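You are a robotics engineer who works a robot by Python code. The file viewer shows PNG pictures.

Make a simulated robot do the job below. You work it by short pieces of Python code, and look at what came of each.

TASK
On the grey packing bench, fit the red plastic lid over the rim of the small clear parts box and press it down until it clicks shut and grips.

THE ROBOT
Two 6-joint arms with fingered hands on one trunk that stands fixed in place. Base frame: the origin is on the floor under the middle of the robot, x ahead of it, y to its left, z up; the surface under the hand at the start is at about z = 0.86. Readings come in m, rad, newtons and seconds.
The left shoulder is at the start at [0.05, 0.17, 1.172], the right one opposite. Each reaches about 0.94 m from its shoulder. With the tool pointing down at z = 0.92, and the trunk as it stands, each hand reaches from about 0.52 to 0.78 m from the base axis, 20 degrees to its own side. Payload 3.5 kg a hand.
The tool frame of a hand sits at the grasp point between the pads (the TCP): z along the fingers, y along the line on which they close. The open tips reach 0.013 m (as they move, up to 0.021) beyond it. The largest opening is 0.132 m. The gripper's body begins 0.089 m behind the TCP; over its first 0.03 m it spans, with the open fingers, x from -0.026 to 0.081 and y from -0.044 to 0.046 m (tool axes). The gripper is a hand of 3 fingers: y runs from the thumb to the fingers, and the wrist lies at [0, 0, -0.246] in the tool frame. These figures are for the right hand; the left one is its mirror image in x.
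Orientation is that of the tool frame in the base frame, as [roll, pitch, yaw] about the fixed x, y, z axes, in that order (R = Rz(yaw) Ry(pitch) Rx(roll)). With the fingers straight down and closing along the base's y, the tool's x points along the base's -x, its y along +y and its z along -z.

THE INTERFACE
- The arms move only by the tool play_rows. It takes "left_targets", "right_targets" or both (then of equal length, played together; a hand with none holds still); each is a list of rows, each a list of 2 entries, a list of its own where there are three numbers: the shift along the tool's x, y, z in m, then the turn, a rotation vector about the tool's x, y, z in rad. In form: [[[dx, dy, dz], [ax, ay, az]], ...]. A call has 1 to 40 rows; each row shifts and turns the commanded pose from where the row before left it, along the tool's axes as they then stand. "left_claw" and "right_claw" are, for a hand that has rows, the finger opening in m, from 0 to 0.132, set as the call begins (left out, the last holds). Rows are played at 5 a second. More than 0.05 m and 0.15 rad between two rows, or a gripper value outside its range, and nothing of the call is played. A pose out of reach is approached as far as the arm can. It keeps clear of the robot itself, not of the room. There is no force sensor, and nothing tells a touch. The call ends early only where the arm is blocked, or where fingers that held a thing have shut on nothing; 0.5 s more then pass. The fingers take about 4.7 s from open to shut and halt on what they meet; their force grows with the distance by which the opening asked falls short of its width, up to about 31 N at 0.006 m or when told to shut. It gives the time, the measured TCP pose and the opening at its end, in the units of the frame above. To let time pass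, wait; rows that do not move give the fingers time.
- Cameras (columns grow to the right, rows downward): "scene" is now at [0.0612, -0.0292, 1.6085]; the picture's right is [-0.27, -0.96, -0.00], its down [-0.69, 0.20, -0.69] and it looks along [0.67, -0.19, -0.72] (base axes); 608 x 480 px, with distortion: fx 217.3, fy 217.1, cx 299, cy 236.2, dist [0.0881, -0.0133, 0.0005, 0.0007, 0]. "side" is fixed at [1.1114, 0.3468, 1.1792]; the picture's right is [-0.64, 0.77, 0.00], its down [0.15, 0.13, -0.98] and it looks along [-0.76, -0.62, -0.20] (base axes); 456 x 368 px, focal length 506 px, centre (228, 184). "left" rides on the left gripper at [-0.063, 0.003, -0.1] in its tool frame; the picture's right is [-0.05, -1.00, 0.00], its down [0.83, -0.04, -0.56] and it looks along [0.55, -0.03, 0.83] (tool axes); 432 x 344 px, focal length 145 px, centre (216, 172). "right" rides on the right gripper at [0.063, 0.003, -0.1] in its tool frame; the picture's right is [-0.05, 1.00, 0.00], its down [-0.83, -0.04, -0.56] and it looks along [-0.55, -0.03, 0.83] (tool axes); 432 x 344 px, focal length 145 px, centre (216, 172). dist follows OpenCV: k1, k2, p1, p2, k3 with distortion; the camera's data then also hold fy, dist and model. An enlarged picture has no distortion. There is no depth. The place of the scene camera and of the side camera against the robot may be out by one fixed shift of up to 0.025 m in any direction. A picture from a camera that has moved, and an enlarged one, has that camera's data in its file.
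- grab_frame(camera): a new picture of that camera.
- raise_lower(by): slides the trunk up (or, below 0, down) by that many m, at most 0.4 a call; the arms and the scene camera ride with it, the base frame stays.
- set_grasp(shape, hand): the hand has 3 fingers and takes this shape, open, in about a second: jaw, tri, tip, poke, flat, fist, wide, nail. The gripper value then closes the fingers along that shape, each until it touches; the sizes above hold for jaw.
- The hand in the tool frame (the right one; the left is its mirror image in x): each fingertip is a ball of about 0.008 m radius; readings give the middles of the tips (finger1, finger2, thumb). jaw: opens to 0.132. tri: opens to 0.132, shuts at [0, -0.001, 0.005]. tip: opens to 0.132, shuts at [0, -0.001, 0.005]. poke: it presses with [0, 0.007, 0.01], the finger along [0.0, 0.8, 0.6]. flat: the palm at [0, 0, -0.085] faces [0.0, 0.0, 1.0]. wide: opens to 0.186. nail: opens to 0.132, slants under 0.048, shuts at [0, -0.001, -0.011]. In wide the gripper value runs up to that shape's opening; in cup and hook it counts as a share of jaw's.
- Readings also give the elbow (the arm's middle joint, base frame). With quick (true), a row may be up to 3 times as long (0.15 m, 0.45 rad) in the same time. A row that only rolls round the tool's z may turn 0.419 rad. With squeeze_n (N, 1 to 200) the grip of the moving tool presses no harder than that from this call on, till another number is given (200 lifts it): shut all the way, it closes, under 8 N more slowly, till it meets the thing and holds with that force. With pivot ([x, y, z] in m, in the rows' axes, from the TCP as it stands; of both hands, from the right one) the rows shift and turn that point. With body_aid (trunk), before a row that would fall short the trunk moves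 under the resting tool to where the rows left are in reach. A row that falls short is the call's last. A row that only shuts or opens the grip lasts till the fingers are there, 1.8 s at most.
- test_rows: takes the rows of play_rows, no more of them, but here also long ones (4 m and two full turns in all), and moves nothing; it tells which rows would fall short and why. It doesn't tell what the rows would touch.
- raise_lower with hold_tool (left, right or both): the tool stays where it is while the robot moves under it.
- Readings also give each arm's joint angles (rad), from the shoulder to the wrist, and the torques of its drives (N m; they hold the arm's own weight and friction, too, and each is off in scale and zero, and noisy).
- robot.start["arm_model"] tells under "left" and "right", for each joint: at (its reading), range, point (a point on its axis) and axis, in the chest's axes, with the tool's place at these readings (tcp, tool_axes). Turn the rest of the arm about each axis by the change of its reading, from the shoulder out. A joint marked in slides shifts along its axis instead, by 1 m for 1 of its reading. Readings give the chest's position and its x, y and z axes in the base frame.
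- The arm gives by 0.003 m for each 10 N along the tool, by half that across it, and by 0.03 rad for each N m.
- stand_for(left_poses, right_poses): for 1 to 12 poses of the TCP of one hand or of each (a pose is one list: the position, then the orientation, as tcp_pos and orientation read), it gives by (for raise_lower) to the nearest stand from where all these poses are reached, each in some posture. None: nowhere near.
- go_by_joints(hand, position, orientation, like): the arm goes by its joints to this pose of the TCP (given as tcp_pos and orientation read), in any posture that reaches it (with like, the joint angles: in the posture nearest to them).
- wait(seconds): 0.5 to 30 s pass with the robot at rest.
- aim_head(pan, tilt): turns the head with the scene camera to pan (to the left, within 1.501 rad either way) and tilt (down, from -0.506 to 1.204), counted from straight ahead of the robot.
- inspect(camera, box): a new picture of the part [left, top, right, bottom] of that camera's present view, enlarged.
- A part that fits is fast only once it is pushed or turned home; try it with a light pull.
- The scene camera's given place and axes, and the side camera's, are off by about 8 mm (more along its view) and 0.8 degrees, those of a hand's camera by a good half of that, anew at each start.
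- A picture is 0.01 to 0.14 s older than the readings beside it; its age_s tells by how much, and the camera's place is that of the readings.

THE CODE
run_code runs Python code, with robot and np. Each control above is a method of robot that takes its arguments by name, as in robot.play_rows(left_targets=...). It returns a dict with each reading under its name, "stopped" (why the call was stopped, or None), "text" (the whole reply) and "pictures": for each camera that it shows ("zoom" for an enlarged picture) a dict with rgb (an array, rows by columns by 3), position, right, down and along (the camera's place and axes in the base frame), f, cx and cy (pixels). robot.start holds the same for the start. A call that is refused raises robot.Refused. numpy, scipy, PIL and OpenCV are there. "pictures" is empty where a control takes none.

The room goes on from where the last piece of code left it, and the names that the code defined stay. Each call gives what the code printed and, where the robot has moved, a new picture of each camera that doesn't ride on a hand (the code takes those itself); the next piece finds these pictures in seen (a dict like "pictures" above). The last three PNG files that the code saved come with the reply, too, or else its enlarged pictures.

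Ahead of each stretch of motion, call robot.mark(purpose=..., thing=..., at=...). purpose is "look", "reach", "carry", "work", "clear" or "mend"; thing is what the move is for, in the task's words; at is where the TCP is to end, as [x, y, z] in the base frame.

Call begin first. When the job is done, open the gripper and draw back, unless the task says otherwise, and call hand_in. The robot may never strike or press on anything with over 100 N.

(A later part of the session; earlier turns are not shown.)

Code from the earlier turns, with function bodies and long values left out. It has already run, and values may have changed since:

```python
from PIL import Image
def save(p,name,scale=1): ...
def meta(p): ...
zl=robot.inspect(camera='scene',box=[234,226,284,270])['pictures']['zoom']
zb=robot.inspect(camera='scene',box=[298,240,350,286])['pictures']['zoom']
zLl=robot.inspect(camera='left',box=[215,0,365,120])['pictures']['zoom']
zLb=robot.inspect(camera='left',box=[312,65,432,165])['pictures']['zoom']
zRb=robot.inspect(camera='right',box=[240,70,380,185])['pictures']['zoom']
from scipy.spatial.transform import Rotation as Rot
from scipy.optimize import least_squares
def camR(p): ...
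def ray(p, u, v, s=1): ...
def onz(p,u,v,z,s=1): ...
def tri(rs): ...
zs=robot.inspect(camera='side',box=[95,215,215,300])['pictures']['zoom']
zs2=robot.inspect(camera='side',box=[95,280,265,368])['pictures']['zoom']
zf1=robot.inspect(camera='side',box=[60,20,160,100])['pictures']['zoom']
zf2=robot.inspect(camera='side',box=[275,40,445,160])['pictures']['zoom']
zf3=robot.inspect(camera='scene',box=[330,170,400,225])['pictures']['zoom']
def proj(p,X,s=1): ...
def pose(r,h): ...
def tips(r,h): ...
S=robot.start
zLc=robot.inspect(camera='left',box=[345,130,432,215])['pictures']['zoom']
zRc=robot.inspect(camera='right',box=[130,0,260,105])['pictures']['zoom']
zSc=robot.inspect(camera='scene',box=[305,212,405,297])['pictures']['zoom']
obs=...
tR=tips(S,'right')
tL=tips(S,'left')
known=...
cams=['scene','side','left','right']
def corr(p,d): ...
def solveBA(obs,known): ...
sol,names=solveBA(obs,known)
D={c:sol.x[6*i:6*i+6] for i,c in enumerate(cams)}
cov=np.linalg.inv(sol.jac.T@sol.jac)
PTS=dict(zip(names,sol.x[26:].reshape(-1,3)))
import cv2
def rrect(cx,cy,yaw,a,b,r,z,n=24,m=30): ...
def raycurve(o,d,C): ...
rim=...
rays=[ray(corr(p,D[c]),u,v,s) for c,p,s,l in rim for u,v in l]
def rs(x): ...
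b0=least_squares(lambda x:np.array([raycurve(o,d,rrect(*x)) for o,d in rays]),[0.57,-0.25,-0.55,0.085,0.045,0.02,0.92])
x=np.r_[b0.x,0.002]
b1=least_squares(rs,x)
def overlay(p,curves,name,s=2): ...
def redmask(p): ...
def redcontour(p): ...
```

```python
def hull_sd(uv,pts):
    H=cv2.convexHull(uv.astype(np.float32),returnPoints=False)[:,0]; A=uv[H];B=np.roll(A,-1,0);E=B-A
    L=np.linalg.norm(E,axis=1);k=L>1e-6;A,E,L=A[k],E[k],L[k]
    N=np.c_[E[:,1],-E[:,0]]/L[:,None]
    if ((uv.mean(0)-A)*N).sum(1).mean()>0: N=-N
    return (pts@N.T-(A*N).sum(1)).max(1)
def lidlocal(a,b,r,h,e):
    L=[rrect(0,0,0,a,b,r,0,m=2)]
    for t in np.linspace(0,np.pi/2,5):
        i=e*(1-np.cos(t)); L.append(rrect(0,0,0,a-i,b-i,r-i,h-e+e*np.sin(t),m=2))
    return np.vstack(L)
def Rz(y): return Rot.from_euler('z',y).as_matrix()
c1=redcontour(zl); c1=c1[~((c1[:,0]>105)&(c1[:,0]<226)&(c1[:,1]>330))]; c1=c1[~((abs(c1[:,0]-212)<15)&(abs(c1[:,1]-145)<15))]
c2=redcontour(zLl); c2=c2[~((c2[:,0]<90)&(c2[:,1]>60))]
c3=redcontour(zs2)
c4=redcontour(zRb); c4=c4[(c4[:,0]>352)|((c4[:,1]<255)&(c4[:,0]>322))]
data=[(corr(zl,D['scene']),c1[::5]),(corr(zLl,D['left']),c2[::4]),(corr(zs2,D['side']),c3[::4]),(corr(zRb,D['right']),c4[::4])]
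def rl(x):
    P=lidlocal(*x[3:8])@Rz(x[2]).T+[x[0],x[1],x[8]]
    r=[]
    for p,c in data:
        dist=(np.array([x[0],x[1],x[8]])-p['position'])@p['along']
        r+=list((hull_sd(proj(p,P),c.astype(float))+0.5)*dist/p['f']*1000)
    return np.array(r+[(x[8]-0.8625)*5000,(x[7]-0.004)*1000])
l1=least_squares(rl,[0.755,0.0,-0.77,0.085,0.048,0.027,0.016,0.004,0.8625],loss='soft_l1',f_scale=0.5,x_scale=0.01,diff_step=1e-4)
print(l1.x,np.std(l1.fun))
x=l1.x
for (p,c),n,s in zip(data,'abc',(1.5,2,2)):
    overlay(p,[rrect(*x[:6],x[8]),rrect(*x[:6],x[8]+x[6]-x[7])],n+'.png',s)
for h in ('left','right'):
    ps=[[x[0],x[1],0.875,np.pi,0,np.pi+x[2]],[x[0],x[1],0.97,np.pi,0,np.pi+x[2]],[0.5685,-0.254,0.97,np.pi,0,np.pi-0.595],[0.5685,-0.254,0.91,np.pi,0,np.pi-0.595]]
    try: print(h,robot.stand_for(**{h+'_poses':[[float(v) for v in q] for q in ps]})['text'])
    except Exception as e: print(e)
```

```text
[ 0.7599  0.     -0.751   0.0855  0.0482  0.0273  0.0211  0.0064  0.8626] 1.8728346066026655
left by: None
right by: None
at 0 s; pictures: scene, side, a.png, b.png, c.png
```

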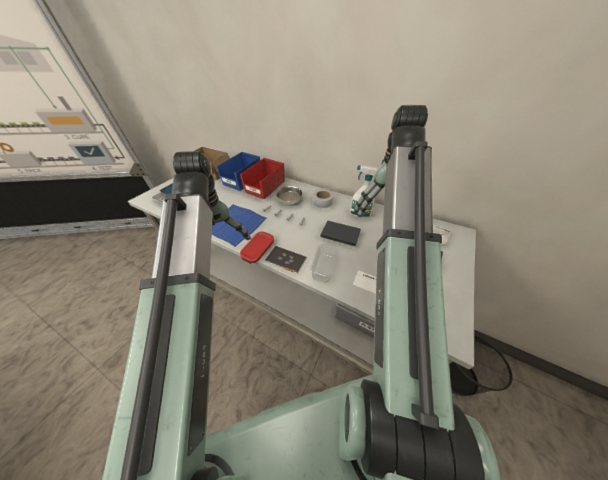

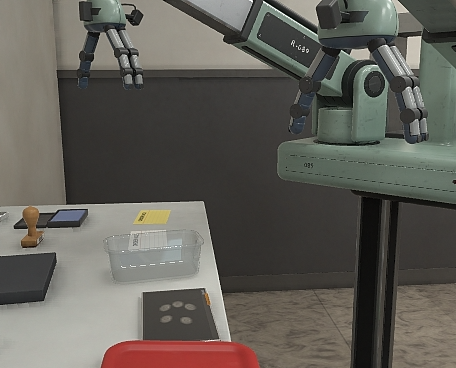

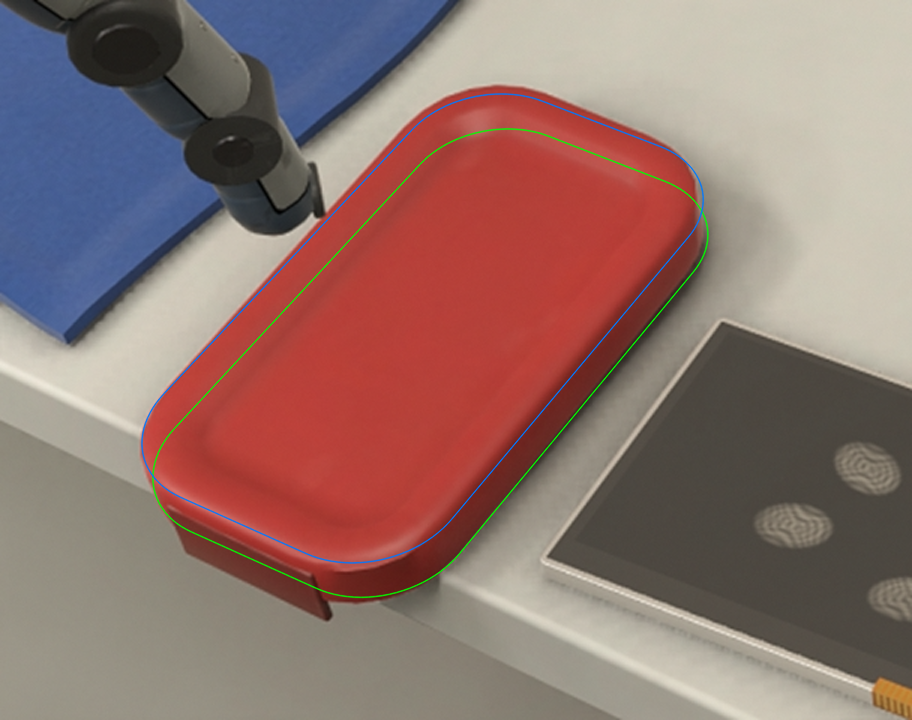

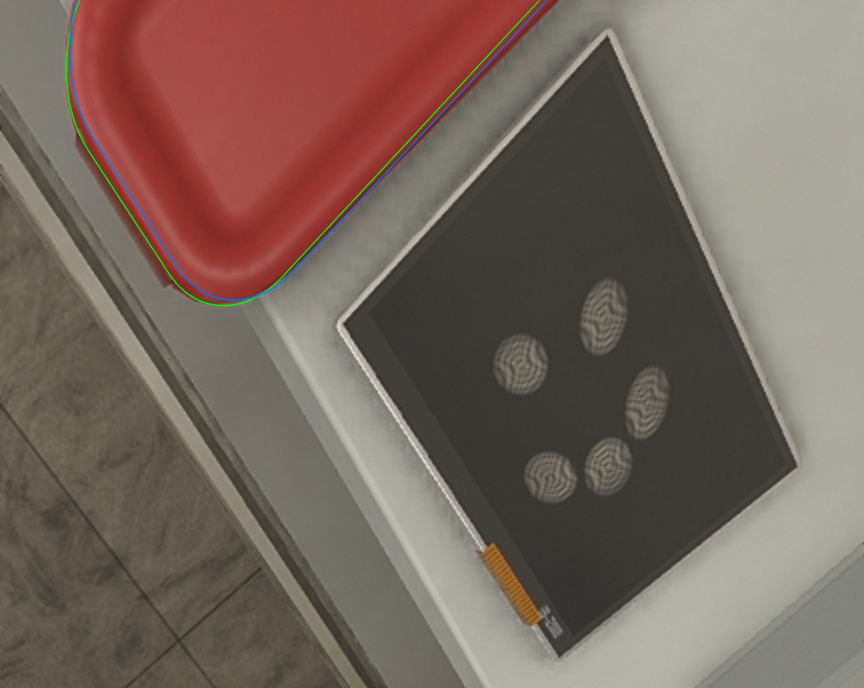

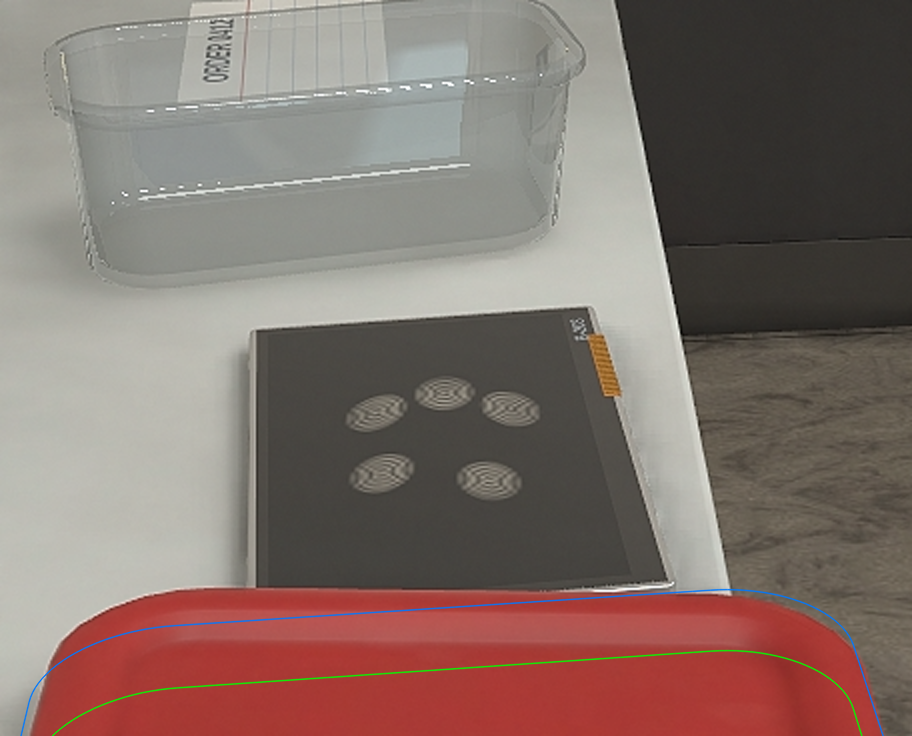

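```python
def lidR(x): return Rot.from_euler('xyz',[x[10],x[9],x[2]]).as_matrix()
def rl(x):
    P=lidlocal(*x[3:8])@lidR(x).T+[x[0],x[1],x[8]]
    r=[]
    for p,c in data:
        dist=(np.array([x[0],x[1],x[8]])-p['position'])@p['along']
        r+=list((hull_sd(proj(p,P),c.astype(float))+0.5)*dist/p['f']*1000)
    return np.array(r+[(x[8]+0.065*np.sin(x[9])-0.8627)*5000,(x[7]-0.004)*1000,x[10]*500])
l2=least_squares(lambda d:rl(np.r_[l1.x,-0.05,0]+d-1),np.ones(11),loss='soft_l1',f_scale=0.5,x_scale=0.01,diff_step=1e-5)
x=np.r_[l1.x,-0.05,0]+l2.x-1;LID=x.copy()
print(x,np.std(l2.fun))
def lidcurves(c,R,x=None):
    x=LID if x is None else x
    return [rrect(0,0,0,*x[3:6],z)@R.T+c for z in (0,x[6]-x[7])]
for (p,c),n,s in zip(data,'abc',(1.5,2,2)):
    overlay(p,lidcurves(x[[0,1,8]],lidR(x)),n+'.png',s)
for q in ([0.6796, 0.0437, 0.8721],[0.7133, 0.0782, 0.872 ],PTS['A'],PTS['B'],onz(corr(zl,D['scene']),70,343,0.863,1.5),onz(corr(zl,D['scene']),305,145,0.863,1.5)): print((np.array(q)-x[[0,1,8]])@lidR(x))
# tab bottom, on the plane of the tab
for uv in ((312,574),(328,619),(167,508),(186,553)):
    o,d=ray(corr(zl,D['scene']),*uv,1.5);o=(o-x[[0,1,8]])@lidR(x);d=d@lidR(x);print(o+d*(-x[3]-0.002-o[0])/d[0])
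```

```text
[ 0.7582  0.0008 -0.7811  0.0847  0.0491  0.031   0.0159  0.0041  0.866
 -0.0706 -0.0015] 0.4537618929792444
[-0.0854 -0.0249  0.0121]
[-0.0857  0.0233  0.0121]
[-0.0482 -0.0727  0.0043]
[ 0.0467 -0.0665 -0.002 ]
[-0.048   0.0935  0.0005]
[ 0.0474  0.0853 -0.0063]
[-0.0867 -0.0285  0.0172]
[-0.0867 -0.0281 -0.0041]
[-0.0867  0.0215  0.0146]
[-0.0867  0.0215 -0.0063]
at 0 s; pictures: a.png, b.png, c.png
```

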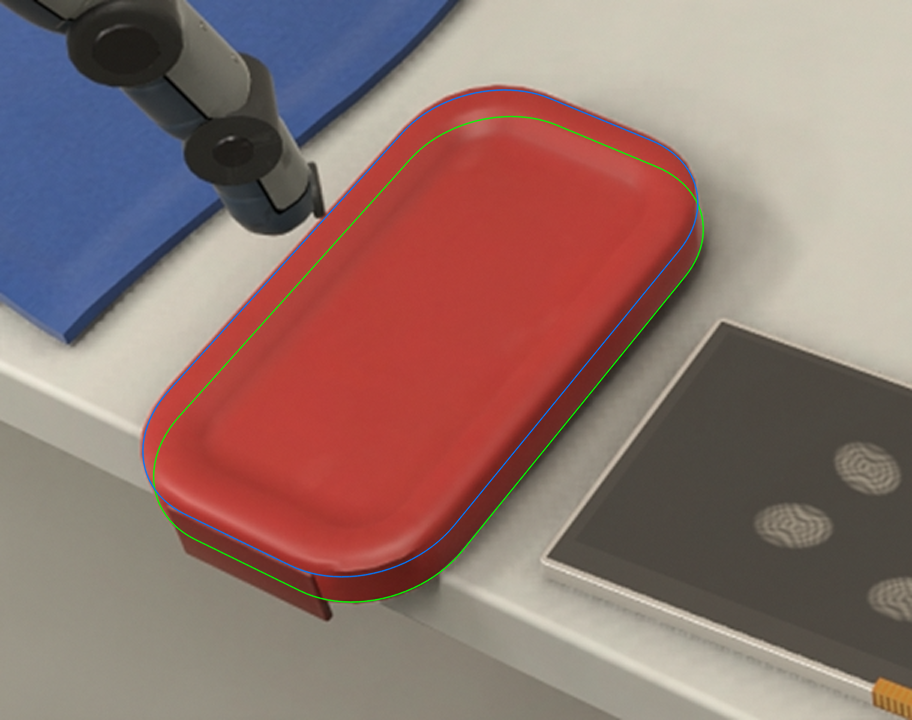

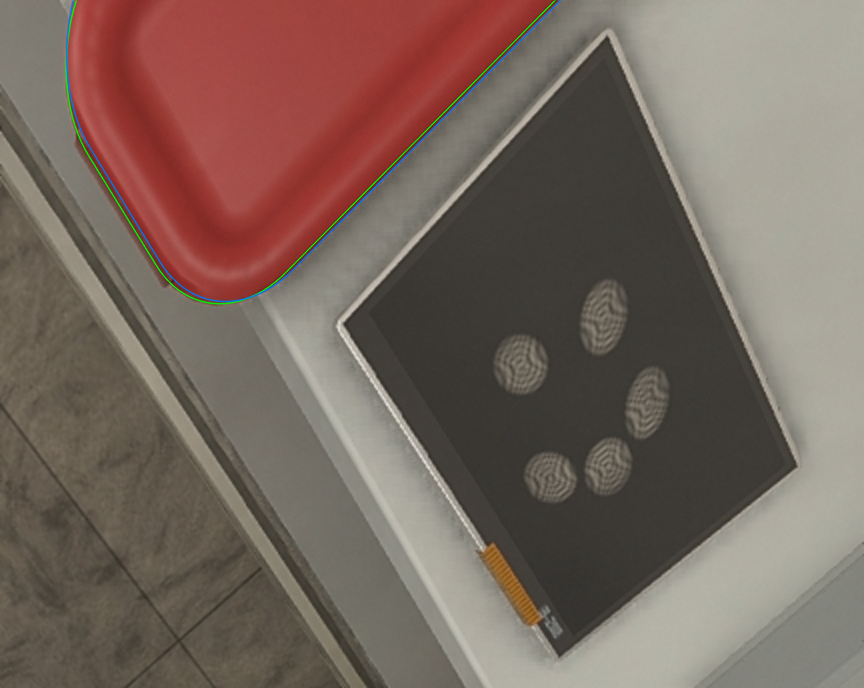

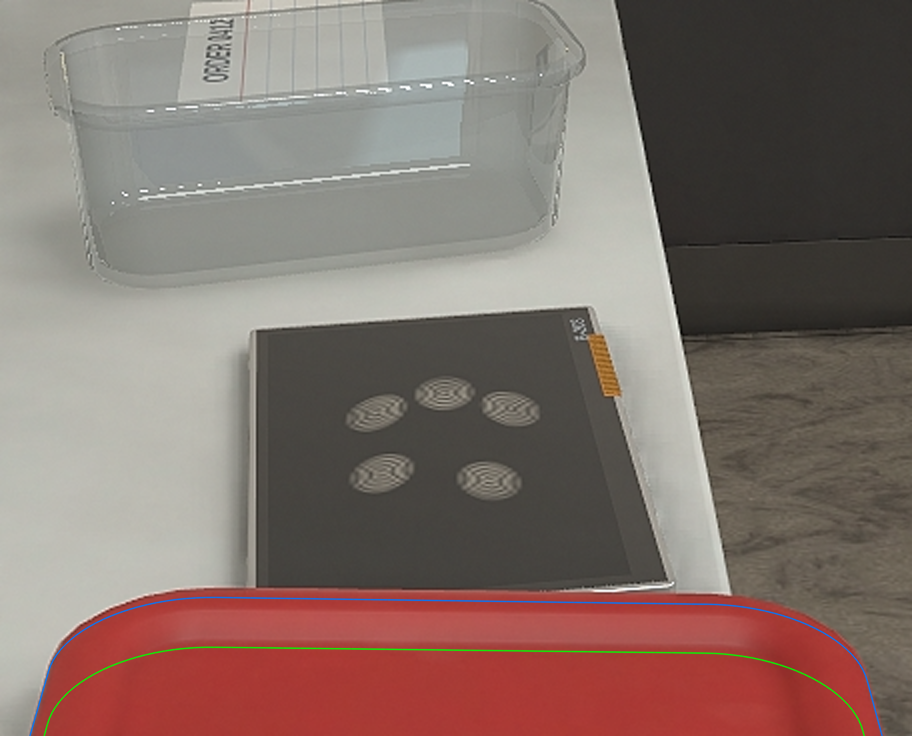

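```python
from scipy.spatial.transform import Slerp
from scipy.interpolate import CubicSpline
CMD={h:pose(S,h) for h in('left','right')}
Rdown=np.diag([-1.,1,-1])
def Rtool(yaw,lean): return Rot.from_euler('xyz',[0,-lean,yaw]).as_matrix()@Rdown
def torows(start,poses):
    p,R=start;rows=[]
    for q,Q in poses:
        rows.append([[float(v) for v in R.T@(q-p)],[float(v) for v in Rot.from_matrix(R.T@Q).as_rotvec()]]);p,R=q,Q
    return rows
def ease(n): t=np.arange(1,n+1)/n; return t*t*(3-2*t)
def bez(ctrl,R0,R1,n,rot_span=(0,1)):
    ctrl=np.array(ctrl,float);t=np.linspace(0,1,400)
    P=np.repeat(ctrl[None],400,0)
    while P.shape[1]>1: P=P[:,:-1]*(1-t)[:,None,None]+P[:,1:]*t[:,None,None]
    P=P[:,0];s=np.r_[0,np.cumsum(np.linalg.norm(np.diff(P,axis=0),axis=1))]+t*1e-9;s/=s[-1]
    sl=Slerp([0,1],Rot.from_matrix([R0,R1]));out=[]
    for e in ease(n):
        w=float(np.clip((e-rot_span[0])/(rot_span[1]-rot_span[0]),0,1))
        out.append((np.array([np.interp(e,s,P[:,i]) for i in range(3)]),sl(w).as_matrix()))
    return out
def show(r,h='left'):
    print(r['time_s'],'stopped',r['stopped'],'pos',r[h+'_tcp_pos'],'ori',r[h+'_orientation'],'gap',r[h+'_finger_gap'],'\n tips',r[h+'_fingertips'],'\n q',r[h+'_joint angles'],'tau',r[h+'_joint torques'],'chest',r['chest position'])
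    p,R=pose(r,h);print(' err',p-CMD[h][0],Rot.from_matrix(R@CMD[h][1].T).as_rotvec())
def play(poses,h='left',claw=None,**kw):
    a={h+'_targets':torows(CMD[h],poses)}
    if claw is not None:a[h+'_claw']=claw
    r=robot.play_rows(**a,**kw);CMD[h]=poses[-1];show(r,h);return r
Rg=Rtool(LID[2],np.radians(10.5))
tipc=LID[[0,1,8]]+lidR(LID)@[0,0,0.0085]
Pg=tipc-Rg[:,2]*0.011
Ppre=Pg-Rg[:,2]*0.05
Rb=Rtool(-0.595,np.radians(6.5))
print(Pg,Ppre,Rg)
t=robot.test_rows(left_targets=torows(CMD['left'],[(Ppre,Rg),(Pg,Rg),(Pg+[-0.01,0,0.09],Rg),(np.array([0.5685,-0.254,0.98]),Rb),(np.array([0.5685,-0.254,0.915]),Rb)]))
print(t['text'])
```

```text
[0.7564 0.0027 0.8853] [0.7499 0.0091 0.9345] [[-0.6982  0.7041  0.1294]
 [ 0.6923  0.7101 -0.1283]
 [-0.1822  0.     -0.9833]]
every row is in reach
left fingertips at the last pose, as now bent (base frame): [[0.62, -0.199, 0.914], [0.601, -0.186, 0.911], [0.527, -0.316, 0.913]]
at 0 s; pictures: scene, side
```

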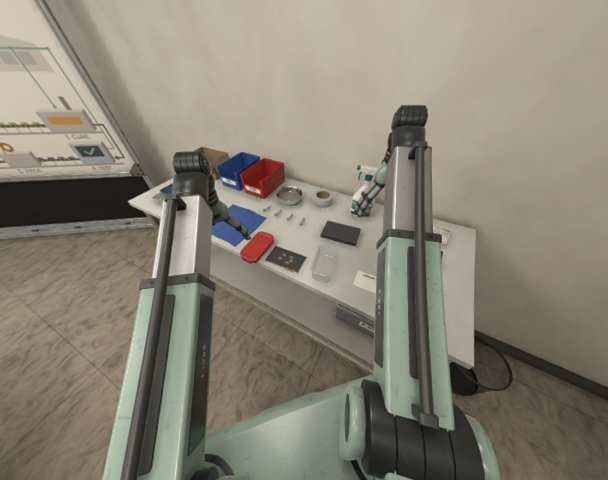

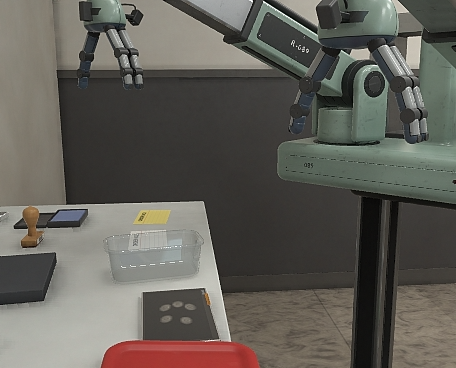

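```python
path=bez([CMD['left'][0],Ppre-Rg[:,2]*0.10,Ppre],CMD['left'][1],Rg,14,(0,0.9))
t=robot.test_rows(left_targets=torows(CMD['left'],path));print(t['text'])
if 'every row is in reach' in t['text']:
    robot.mark(purpose='reach',thing='red plastic lid',at=[float(v) for v in Pg])
    r1=play(path,claw=0.11)
    H1=robot.grab_frame(camera='left')['pictures']['left']
    overlay(corr(H1,D['left']),lidcurves(LID[[0,1,8]],lidR(LID)),'a.png',2.5)
```

```text
every row is in reach
left fingertips at the last pose, as now bent (base frame): [[0.811, 0.053, 0.934], [0.794, 0.07, 0.929], [0.697, -0.045, 0.933]]
4.0 stopped None pos [0.75, 0.0097, 0.9355] ori [3.139, 0.182, 2.364] gap 0.108 
 tips [[-0.0119, 0.063, 0.0052], [0.0121, 0.0626, 0.0063], [0.0004, -0.0639, 0.0052]] 
 q [-0.192, 1.581, 0.0, 0.26, 0.099, -1.429, 0.977] tau [0.47, 16.75, -0.3, -0.09, 0.05, 0.15, 0.03] chest [-0.0005, 0.0001, 1.1711]
 err [0.0001 0.0006 0.001 ] [ 0.0027 -0.0009  0.004 ]
at 4 s; pictures: scene, side, a.png
```

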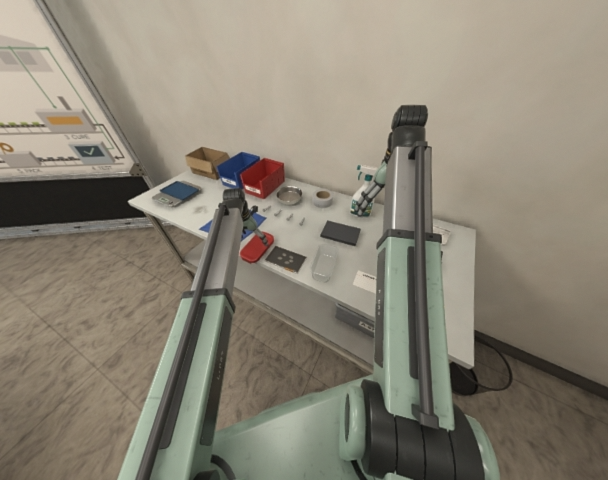

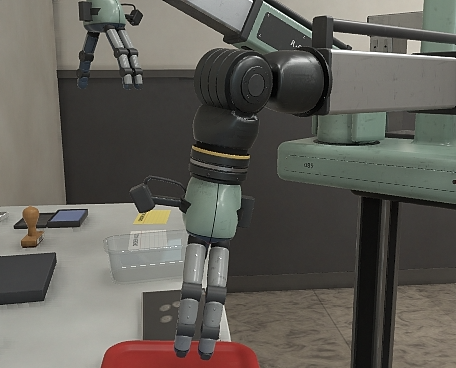

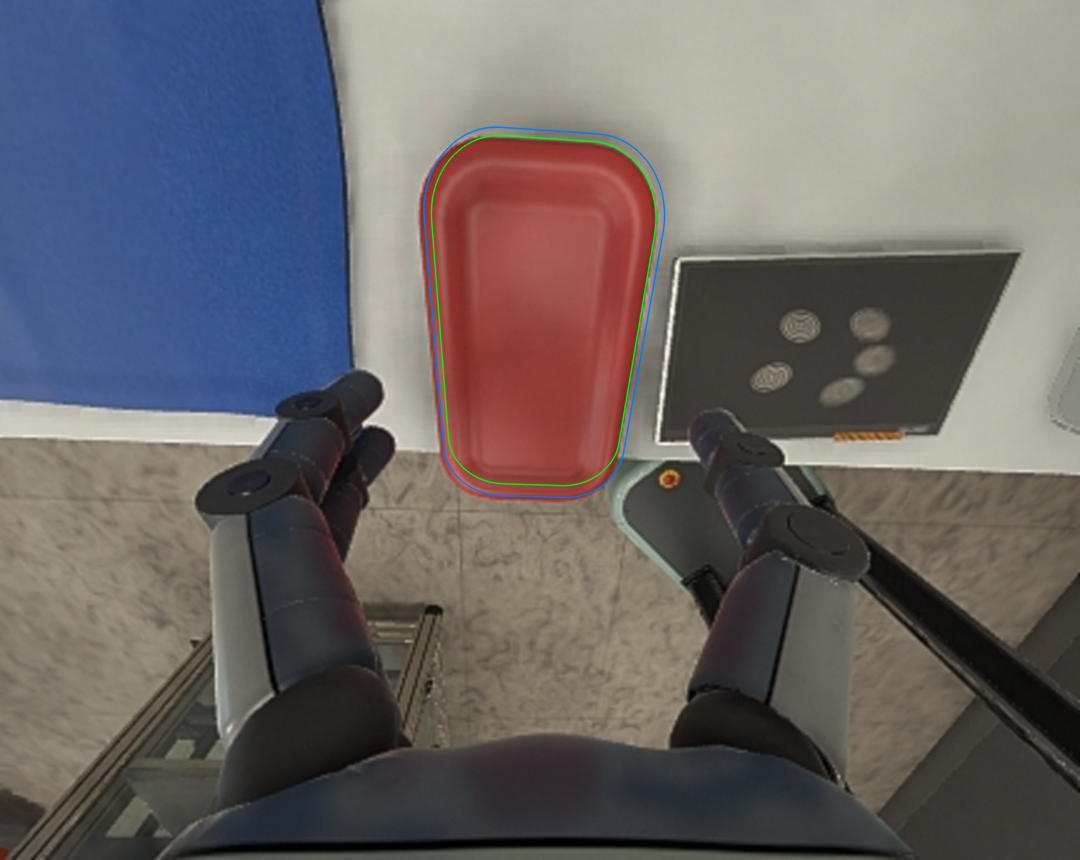

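```python
h1p=robot.inspect(camera='left',box=[250,75,420,210])['pictures']['zoom'];save(h1p,'a.png',2)
h1l=robot.inspect(camera='left',box=[105,40,325,215])['pictures']['zoom'];save(h1l,'b.png',2)
s1=robot.inspect(camera='side',box=[150,288,250,368])['pictures']['zoom'];save(s1,'c.png',2)
print(proj(corr(h1p,D['left']),[PTS[k] for k in ('A','B','C','D','f1','f2','f3')],2))
print(proj(corr(h1l,D['left']),tips(r1,'left'),2));print(proj(corr(s1,D['side']),tips(r1,'left'),2))
```

```text
[[ 75.329  513.4026]
 [125.6842 132.5479]
 [823.9431 110.7733]
 [648.812  495.3146]
 [308.8187 375.3541]
 [369.5501 269.0486]
 [451.5307 404.0835]]
[[136.9065 433.3817]
 [165.3634 524.0923]
 [706.8335 502.2313]]
[[259.6852 564.5215]
 [488.8494 598.4943]
 [356.9384  75.3948]]
at 4 s; pictures: a.png, b.png, c.png
```

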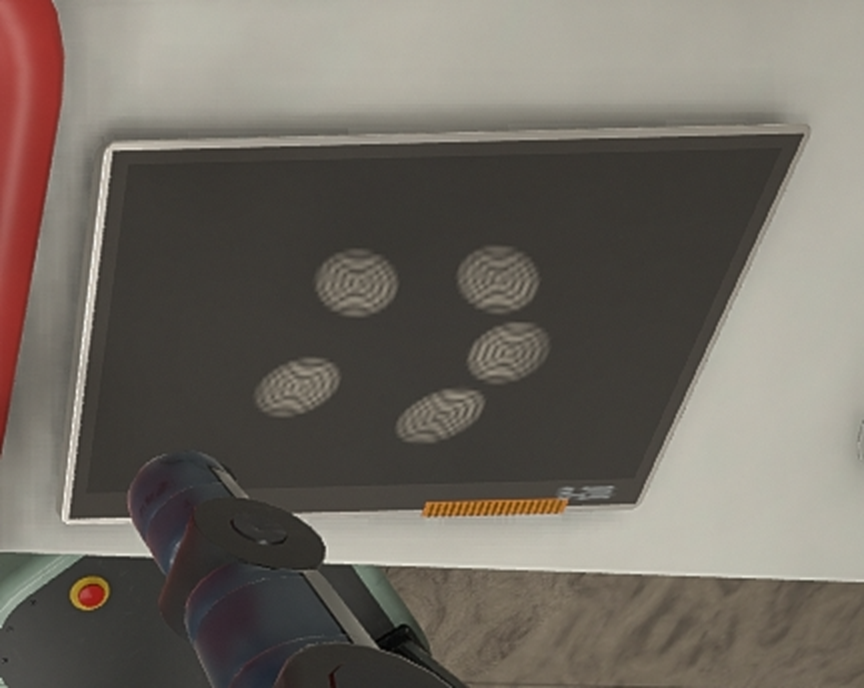

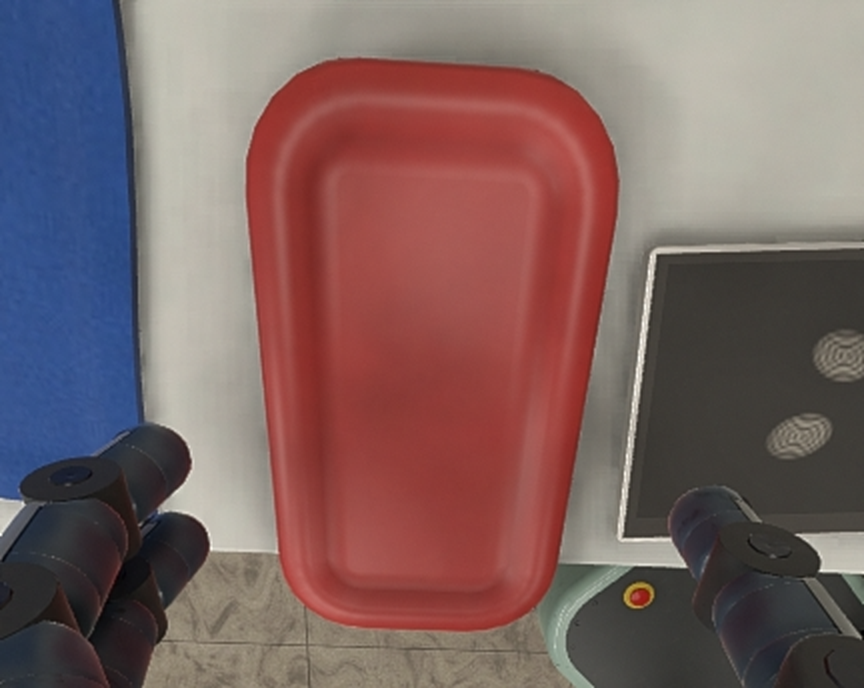

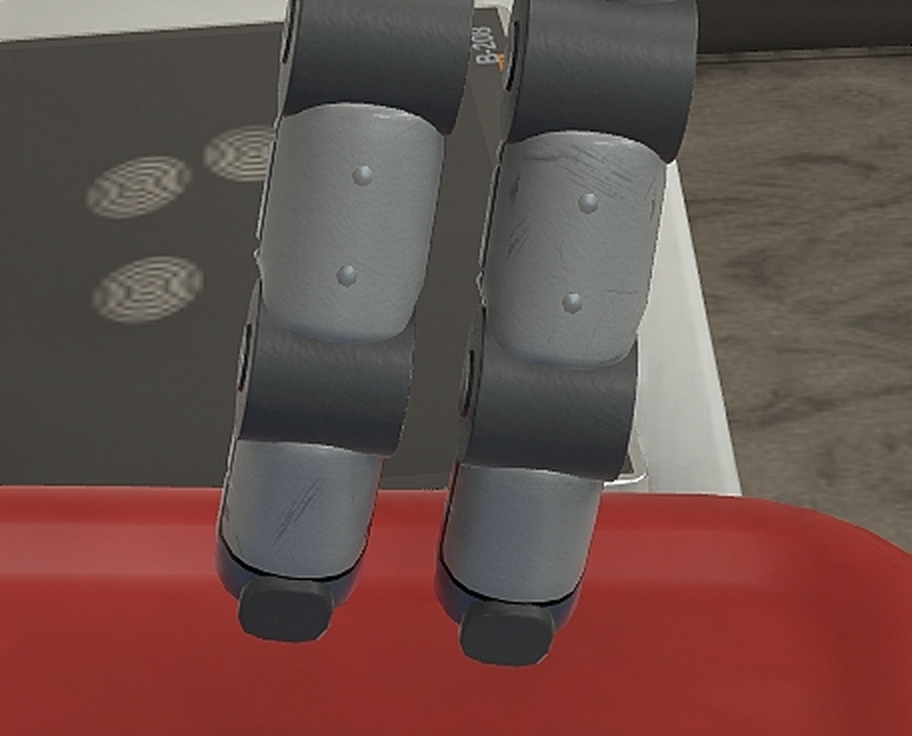

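```python
for k,uv in dict(A=(63,522),B=(106,143),C=(810,126),D=(639,507),f1=(298,387),f2=(356,283),f3=(440,415)).items(): obs[k].append(('left',h1p,*uv,2))
t1=tips(r1,'left')
known+=[(t1[0],'left',h1l,155,460,2),(t1[1],'left',h1l,178,544,2),(t1[2],'left',h1l,703,521,2),(t1[0],'side',s1,288,553,2),(t1[1],'side',s1,507,578,2)]
sol,names=solveBA(obs,known)
D={c:sol.x[6*i:6*i+6] for i,c in enumerate(cams)}
print(D,sol.x[24:26],sol.cost,np.abs(sol.fun).max());print(sol.fun[-24-3*len(known):-24].reshape(-1,3)*1.2)
PTS=dict(zip(names,sol.x[26:].reshape(-1,3)));print(PTS['A'],PTS['C'])
c5=redcontour(h1l);c5=c5[c5[:,1]>40]
data=[(corr(zl,D['scene']),c1[::5]),(corr(zLl,D['left']),c2[::4]),(corr(zs2,D['side']),c3[::4]),(corr(zRb,D['right']),c4[::4]),(corr(h1l,D['left']),c5[::2])]
l2=least_squares(lambda d:rl(LID+d-1),np.ones(11),loss='soft_l1',f_scale=0.5,x_scale=0.01,diff_step=1e-5)
LID=LID+l2.x-1;x=LID;print(x,np.std(l2.fun))
overlay(data[4][0],lidcurves(x[[0,1,8]],lidR(x)),'a.png',2)
for q in (PTS['A'],PTS['B']): print((np.array(q)-x[[0,1,8]])@lidR(x))
rays=[ray(corr(p,D[c]),u,v,s) for c,p,s,l in rim for u,v in l]
b1=least_squares(rs,b1.x);print(b1.x,np.std(b1.fun))
```

```text
{'scene': array([-0.0075,  0.0038, -0.0081,  0.0196, -0.0235,  0.0042]), 'side': array([ 0.0131,  0.0031, -0.0063,  0.0025, -0.0082,  0.0061]), 'left': array([-0.0018, -0.0065, -0.0097, -0.0041,  0.0056,  0.013 ]), 'right': array([-0.0016, -0.0027, -0.0016,  0.0012, -0.0064,  0.0077])} [0.8627 0.8678] 28.941704679996764 2.4269614359102563
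[[ 0.9085 -0.7731  0.8629]
 [ 0.904  -0.7338 -0.0111]
 [ 0.3031 -0.2061 -0.3648]
 [-0.0709  0.1042  0.3014]
 [-0.7603  1.3176 -0.6915]
 [ 0.3885 -0.1708  0.5355]
 [ 0.733   0.372   0.5516]
 [-0.2099 -1.2503 -0.324 ]
 [ 0.4425 -0.3469 -0.0083]
 [-0.4572  1.1564  0.6216]
 [-0.243   0.3919  0.2758]
 [ 0.5389 -0.4016 -0.3319]
 [ 0.3795  0.0948 -0.5955]
 [-0.4837  0.4199  0.1203]]
[ 0.6768 -0.0149  0.8673] [ 0.644  -0.1995  0.8676]
[ 0.7622  0.002  -0.7837  0.0844  0.0486  0.03    0.0162  0.0046  0.8672
 -0.0733  0.0097] 0.4530108997352281
[-0.0484 -0.0723  0.0044]
[ 0.0468 -0.0659 -0.0025]
[ 0.5703 -0.253  -0.5959  0.0805  0.0452  0.0251  0.9194  0.0012] 0.0006957723079694193
at 4 s; pictures: a.png
```

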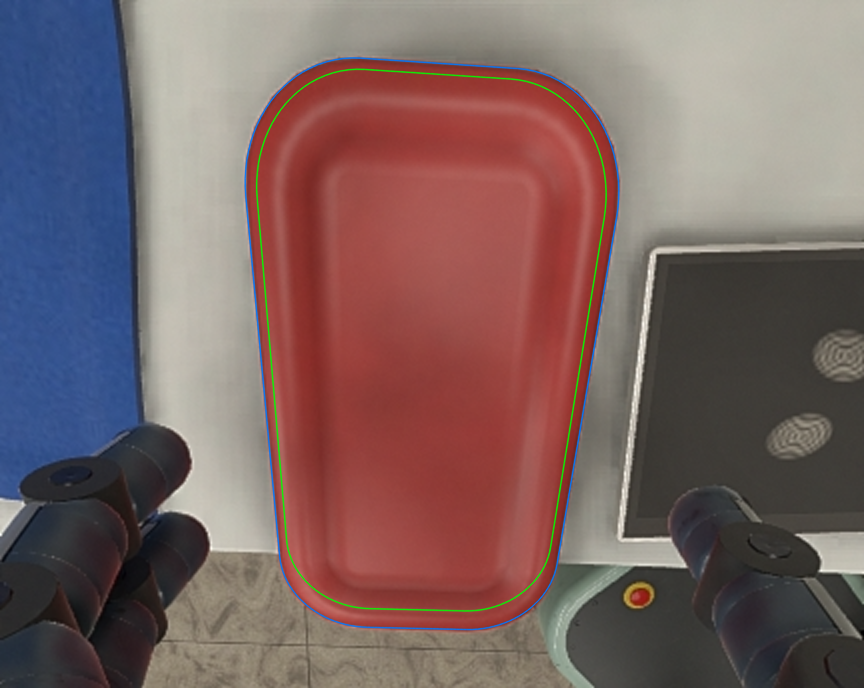

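```python
Rg=Rtool(LID[2],np.radians(10.5))
tipc=LID[[0,1,8]]+lidR(LID)@[0,0.0015,0.0073]
Pg=tipc-Rg[:,2]*0.0058
path=bez([CMD['left'][0],Pg-Rg[:,2]*0.035,Pg],CMD['left'][1],Rg,7)
t=robot.test_rows(left_targets=torows(CMD['left'],path));print(Pg,t['text'])
if 'every row is in reach' in t['text']:
    robot.mark(purpose='reach',thing='red plastic lid',at=[float(v) for v in Pg])
    r2=play(path,claw=0.107)
    tl=(tips(r2,'left')-LID[[0,1,8]])@lidR(LID);print(tl)
    if r2['stopped'] is None and abs(tl[:,2].mean()-0.0073)<0.002:
        r3=play([CMD['left']]*2,claw=0.085,squeeze_n=22)
        print((tips(r3,'left')-LID[[0,1,8]])@lidR(LID))
    H2=robot.grab_frame(camera='left')['pictures']['left']
    overlay(corr(H2,D['left']),lidcurves(LID[[0,1,8]],lidR(LID)),'a.png',2.5)
```

```text
[0.7621 0.0042 0.8802] every row is in reach
left fingertips at the last pose, as now bent (base frame): [[0.815, 0.04, 0.878], [0.799, 0.056, 0.874], [0.717, -0.042, 0.878]]
5.8 stopped None pos [0.7618, 0.0043, 0.8825] ori [3.139, 0.18, 2.364] gap 0.1087 
 tips [[-0.0112, 0.0614, 0.0065], [0.0111, 0.062, 0.0053], [0.0, -0.0623, 0.0045]] 
 q [-0.195, 1.504, 0.0, 0.274, 0.099, -1.353, 0.974] tau [0.61, 15.36, 0.16, -1.99, 0.08, 0.24, -0.03] chest [-0.0004, 0.0001, 1.1711]
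 err [-0.0003  0.0001  0.0023] [0.0041 0.0005 0.0066]
[[ 0.0107  0.0629  0.0097]
 [-0.0116  0.0634  0.0086]
 [ 0.0001 -0.0609  0.0114]]
at 6 s; pictures: scene, side, a.png
```

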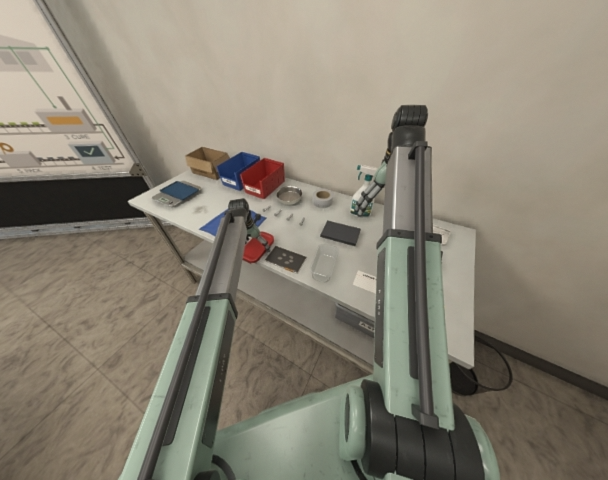

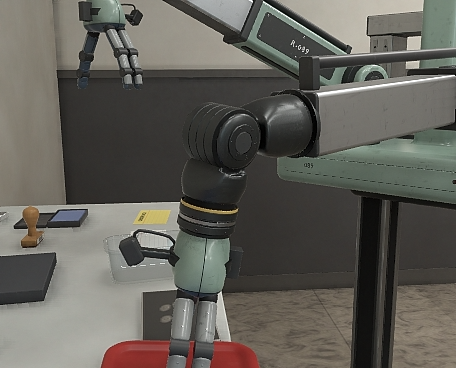

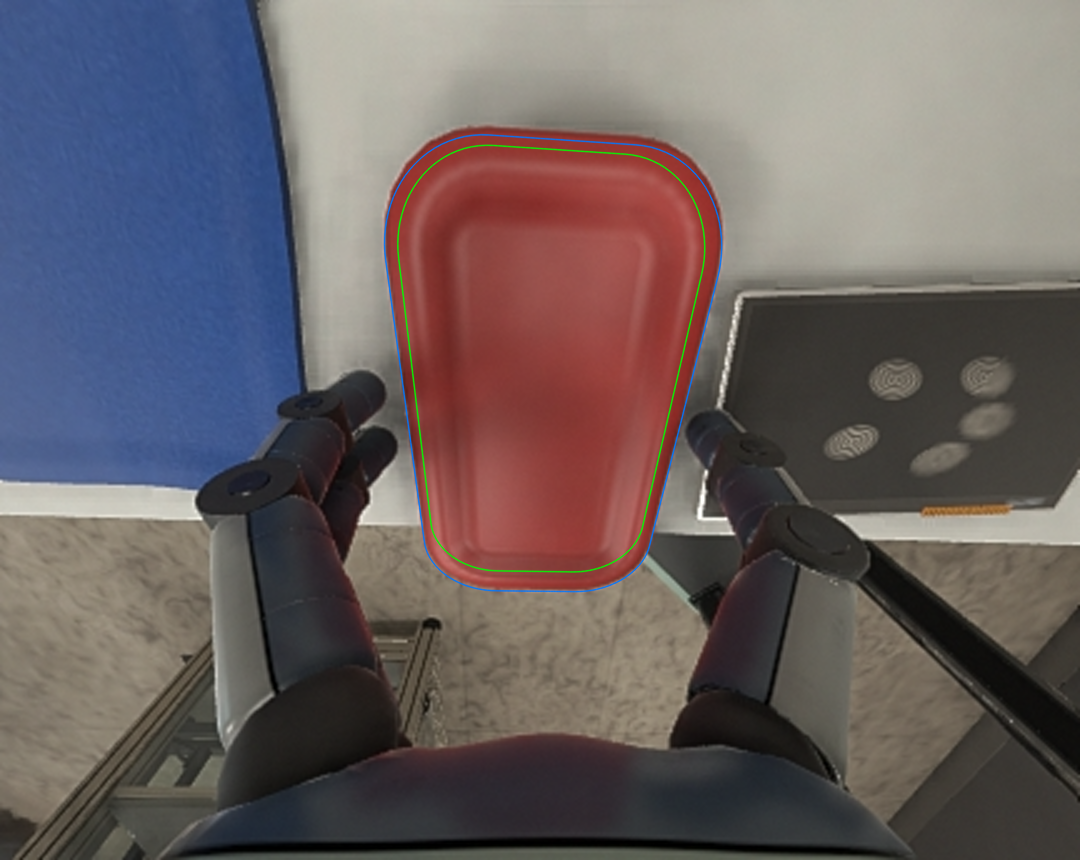

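```python
rr=robot.inspect(camera='left',box=[255,90,432,230]);h2p=rr['pictures']['zoom'];save(h2p,'a.png',2)
print({k:v for k,v in rr.items() if k not in('pictures','text')});print(meta(H2),meta(h2p))
h2l=robot.inspect(camera='left',box=[90,40,350,247])['pictures']['zoom']
s2=robot.inspect(camera='scene',box=[244,222,284,254])['pictures']['zoom'];save(s2,'c.png',1.5)
print(proj(corr(h2p,D['left']),[PTS[k] for k in ('A','B','f1','f2','f3')],2))
print(proj(corr(s2,D['scene']),tips(r2,'left'),1.5))
```

```text
{'stopped': None, '2.44 times; it has an f, cx and cy of its own': ''}
{'position': array([ 0.795 , -0.0254,  0.9924]), 'right': array([-0.6647, -0.747 ,  0.0087]), 'down': array([-0.6832,  0.6126,  0.3975]), 'along': array([-0.3024,  0.2583, -0.9175]), 'f': 145.2, 'cx': 216.0, 'cy': 172.0, 'age_s': 0.055} {'position': array([ 0.795 , -0.0254,  0.9924]), 'right': array([-0.6647, -0.747 ,  0.0087]), 'down': array([-0.6832,  0.6126,  0.3975]), 'along': array([-0.3024,  0.2583, -0.9175]), 'f': 354.5, 'cx': -95.2, 'cy': 201.3, 'age_s': 0.055}
[[118.5339 586.811 ]
 [202.2198 146.5895]
 [415.8865 434.5572]
 [502.4829 312.7068]
 [587.38   465.9625]]
[[101.1613 390.8031]
 [ 33.9383 466.4745]
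 [552.1625 638.7756]]
at 6 s; pictures: a.png, c.png
```

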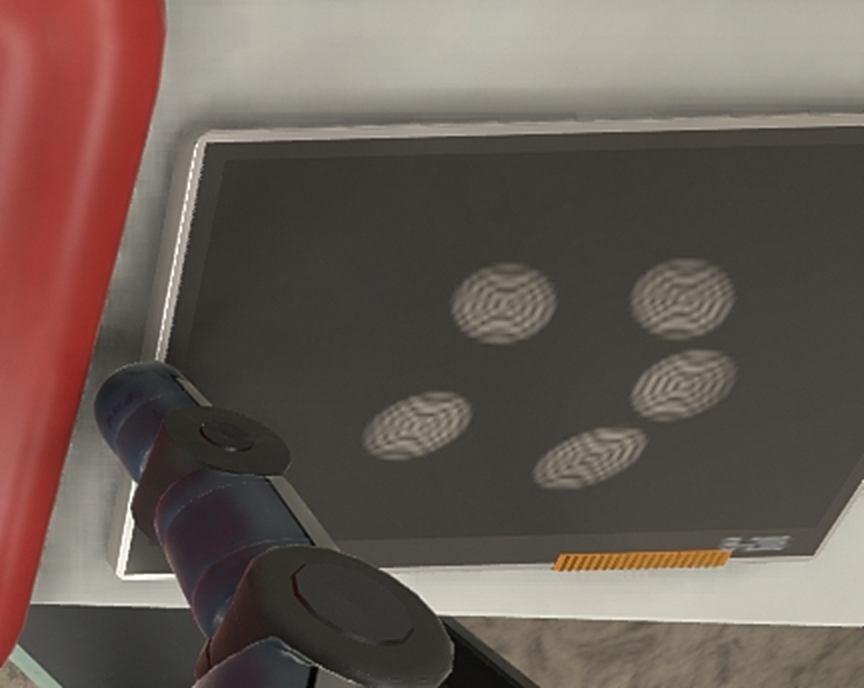

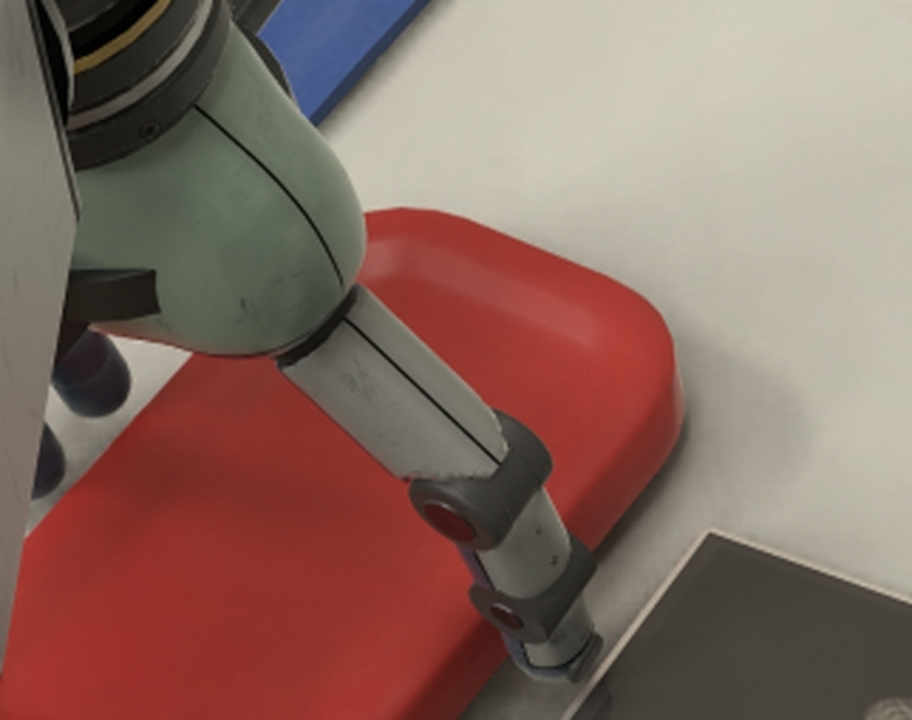

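```python
Pg=CMD['left'][0]+[0,0,-0.0025]
robot.mark(purpose='reach',thing='red plastic lid',at=[float(v) for v in Pg])
r2b=play([(Pg,Rg)])
print((tips(r2b,'left')-LID[[0,1,8]])@lidR(LID))
r3=play([CMD['left']]*2,claw=0.085,squeeze_n=22)
print((tips(r3,'left')-LID[[0,1,8]])@lidR(LID));print(r3['text'])
H3=robot.grab_frame(camera='left')['pictures']['left']
overlay(corr(H3,D['left']),lidcurves(LID[[0,1,8]],lidR(LID)),'a.png',2.5)
```

```text
6.3 stopped None pos [0.7614, 0.003, 0.8808] ori [3.139, 0.182, 2.364] gap 0.1087 
 tips [[-0.0112, 0.0614, 0.0065], [0.0111, 0.062, 0.0053], [0.0, -0.0623, 0.0045]] 
 q [-0.195, 1.501, 0.0, 0.274, 0.099, -1.349, 0.974] tau [0.2, 16.13, 0.23, -1.88, 0.13, 0.25, 0.02] chest [-0.0004, 0.0001, 1.1711]
 err [-0.0007 -0.0012  0.0031] [ 0.0027 -0.0009  0.0066]
[[ 0.0112  0.0617  0.008 ]
 [-0.0111  0.0621  0.0068]
 [ 0.0006 -0.0621  0.0096]]
7.6 stopped None pos [0.7613, 0.003, 0.8805] ori [3.139, 0.182, 2.364] gap 0.0908 
 tips [[-0.0117, 0.0538, 0.0057], [0.0119, 0.0532, 0.0061], [0.0002, -0.0557, 0.0038]] 
 q [-0.195, 1.501, 0.0, 0.274, 0.101, -1.349, 0.974] tau [0.02, 16.0, 0.23, -1.2, 0.02, 0.24, 0.06] chest [-0.0004, 0.0001, 1.1711]
 err [-0.0008 -0.0012  0.0028] [ 0.0027 -0.0009  0.0066]
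[[ 0.0115  0.054   0.0086]
 [-0.0119  0.0533  0.0057]
 [ 0.0002 -0.0555  0.01  ]]
time_s: 7.6
left_tcp_pos: [0.7613, 0.003, 0.8805]
left_orientation: [3.139, 0.182, 2.364]
left_finger_gap: 0.0908
left_shape: jaw
left_fingertips: [[-0.0117, 0.0538, 0.0057], [0.0119, 0.0532, 0.0061], [0.0002, -0.0557, 0.0038]]
left_joint angles: [-0.195, 1.501, 0.0, 0.274, 0.101, -1.349, 0.974]
left_joint torques: [0.02, 16.0, 0.23, -1.2, 0.02, 0.24, 0.06]
left_elbow: [0.6318, 0.0548, 1.1294]
right_tcp_pos: [0.532, -0.4082, 1.1792]
right_orientation: [-3.141, 0.001, 3.141]
right_finger_gap: 0.1318
right_shape: jaw
right_fingertips: [[0.0116, 0.0742, 0.0049], [-0.0123, 0.0737, 0.0051], [0.0, -0.0754, 0.004]]
right_joint angles: [0.459, 2.012, 0.0, 0.173, 0.002, -2.011, -2.028]
right_joint torques: [-0.12, 14.06, 0.58, 9.03, -0.03, -0.09, 0.08]
right_elbow: [0.4494, -0.3675, 1.3825]
left joints allow a turn about the tool's z of: [3.84, -1.92]
trunk travel left (down, up): [-0.657, 0.053]
chest position: [-0.0004, 0.0001, 1.1711]
chest axes: [[1.0, 0.0, -0.0003], [0.0, 1.0, 0.0004], [0.0003, -0.0004, 1.0]]
head pan, tilt: [-0.276, 0.805]
at 8 s; pictures: scene, side, a.png
```

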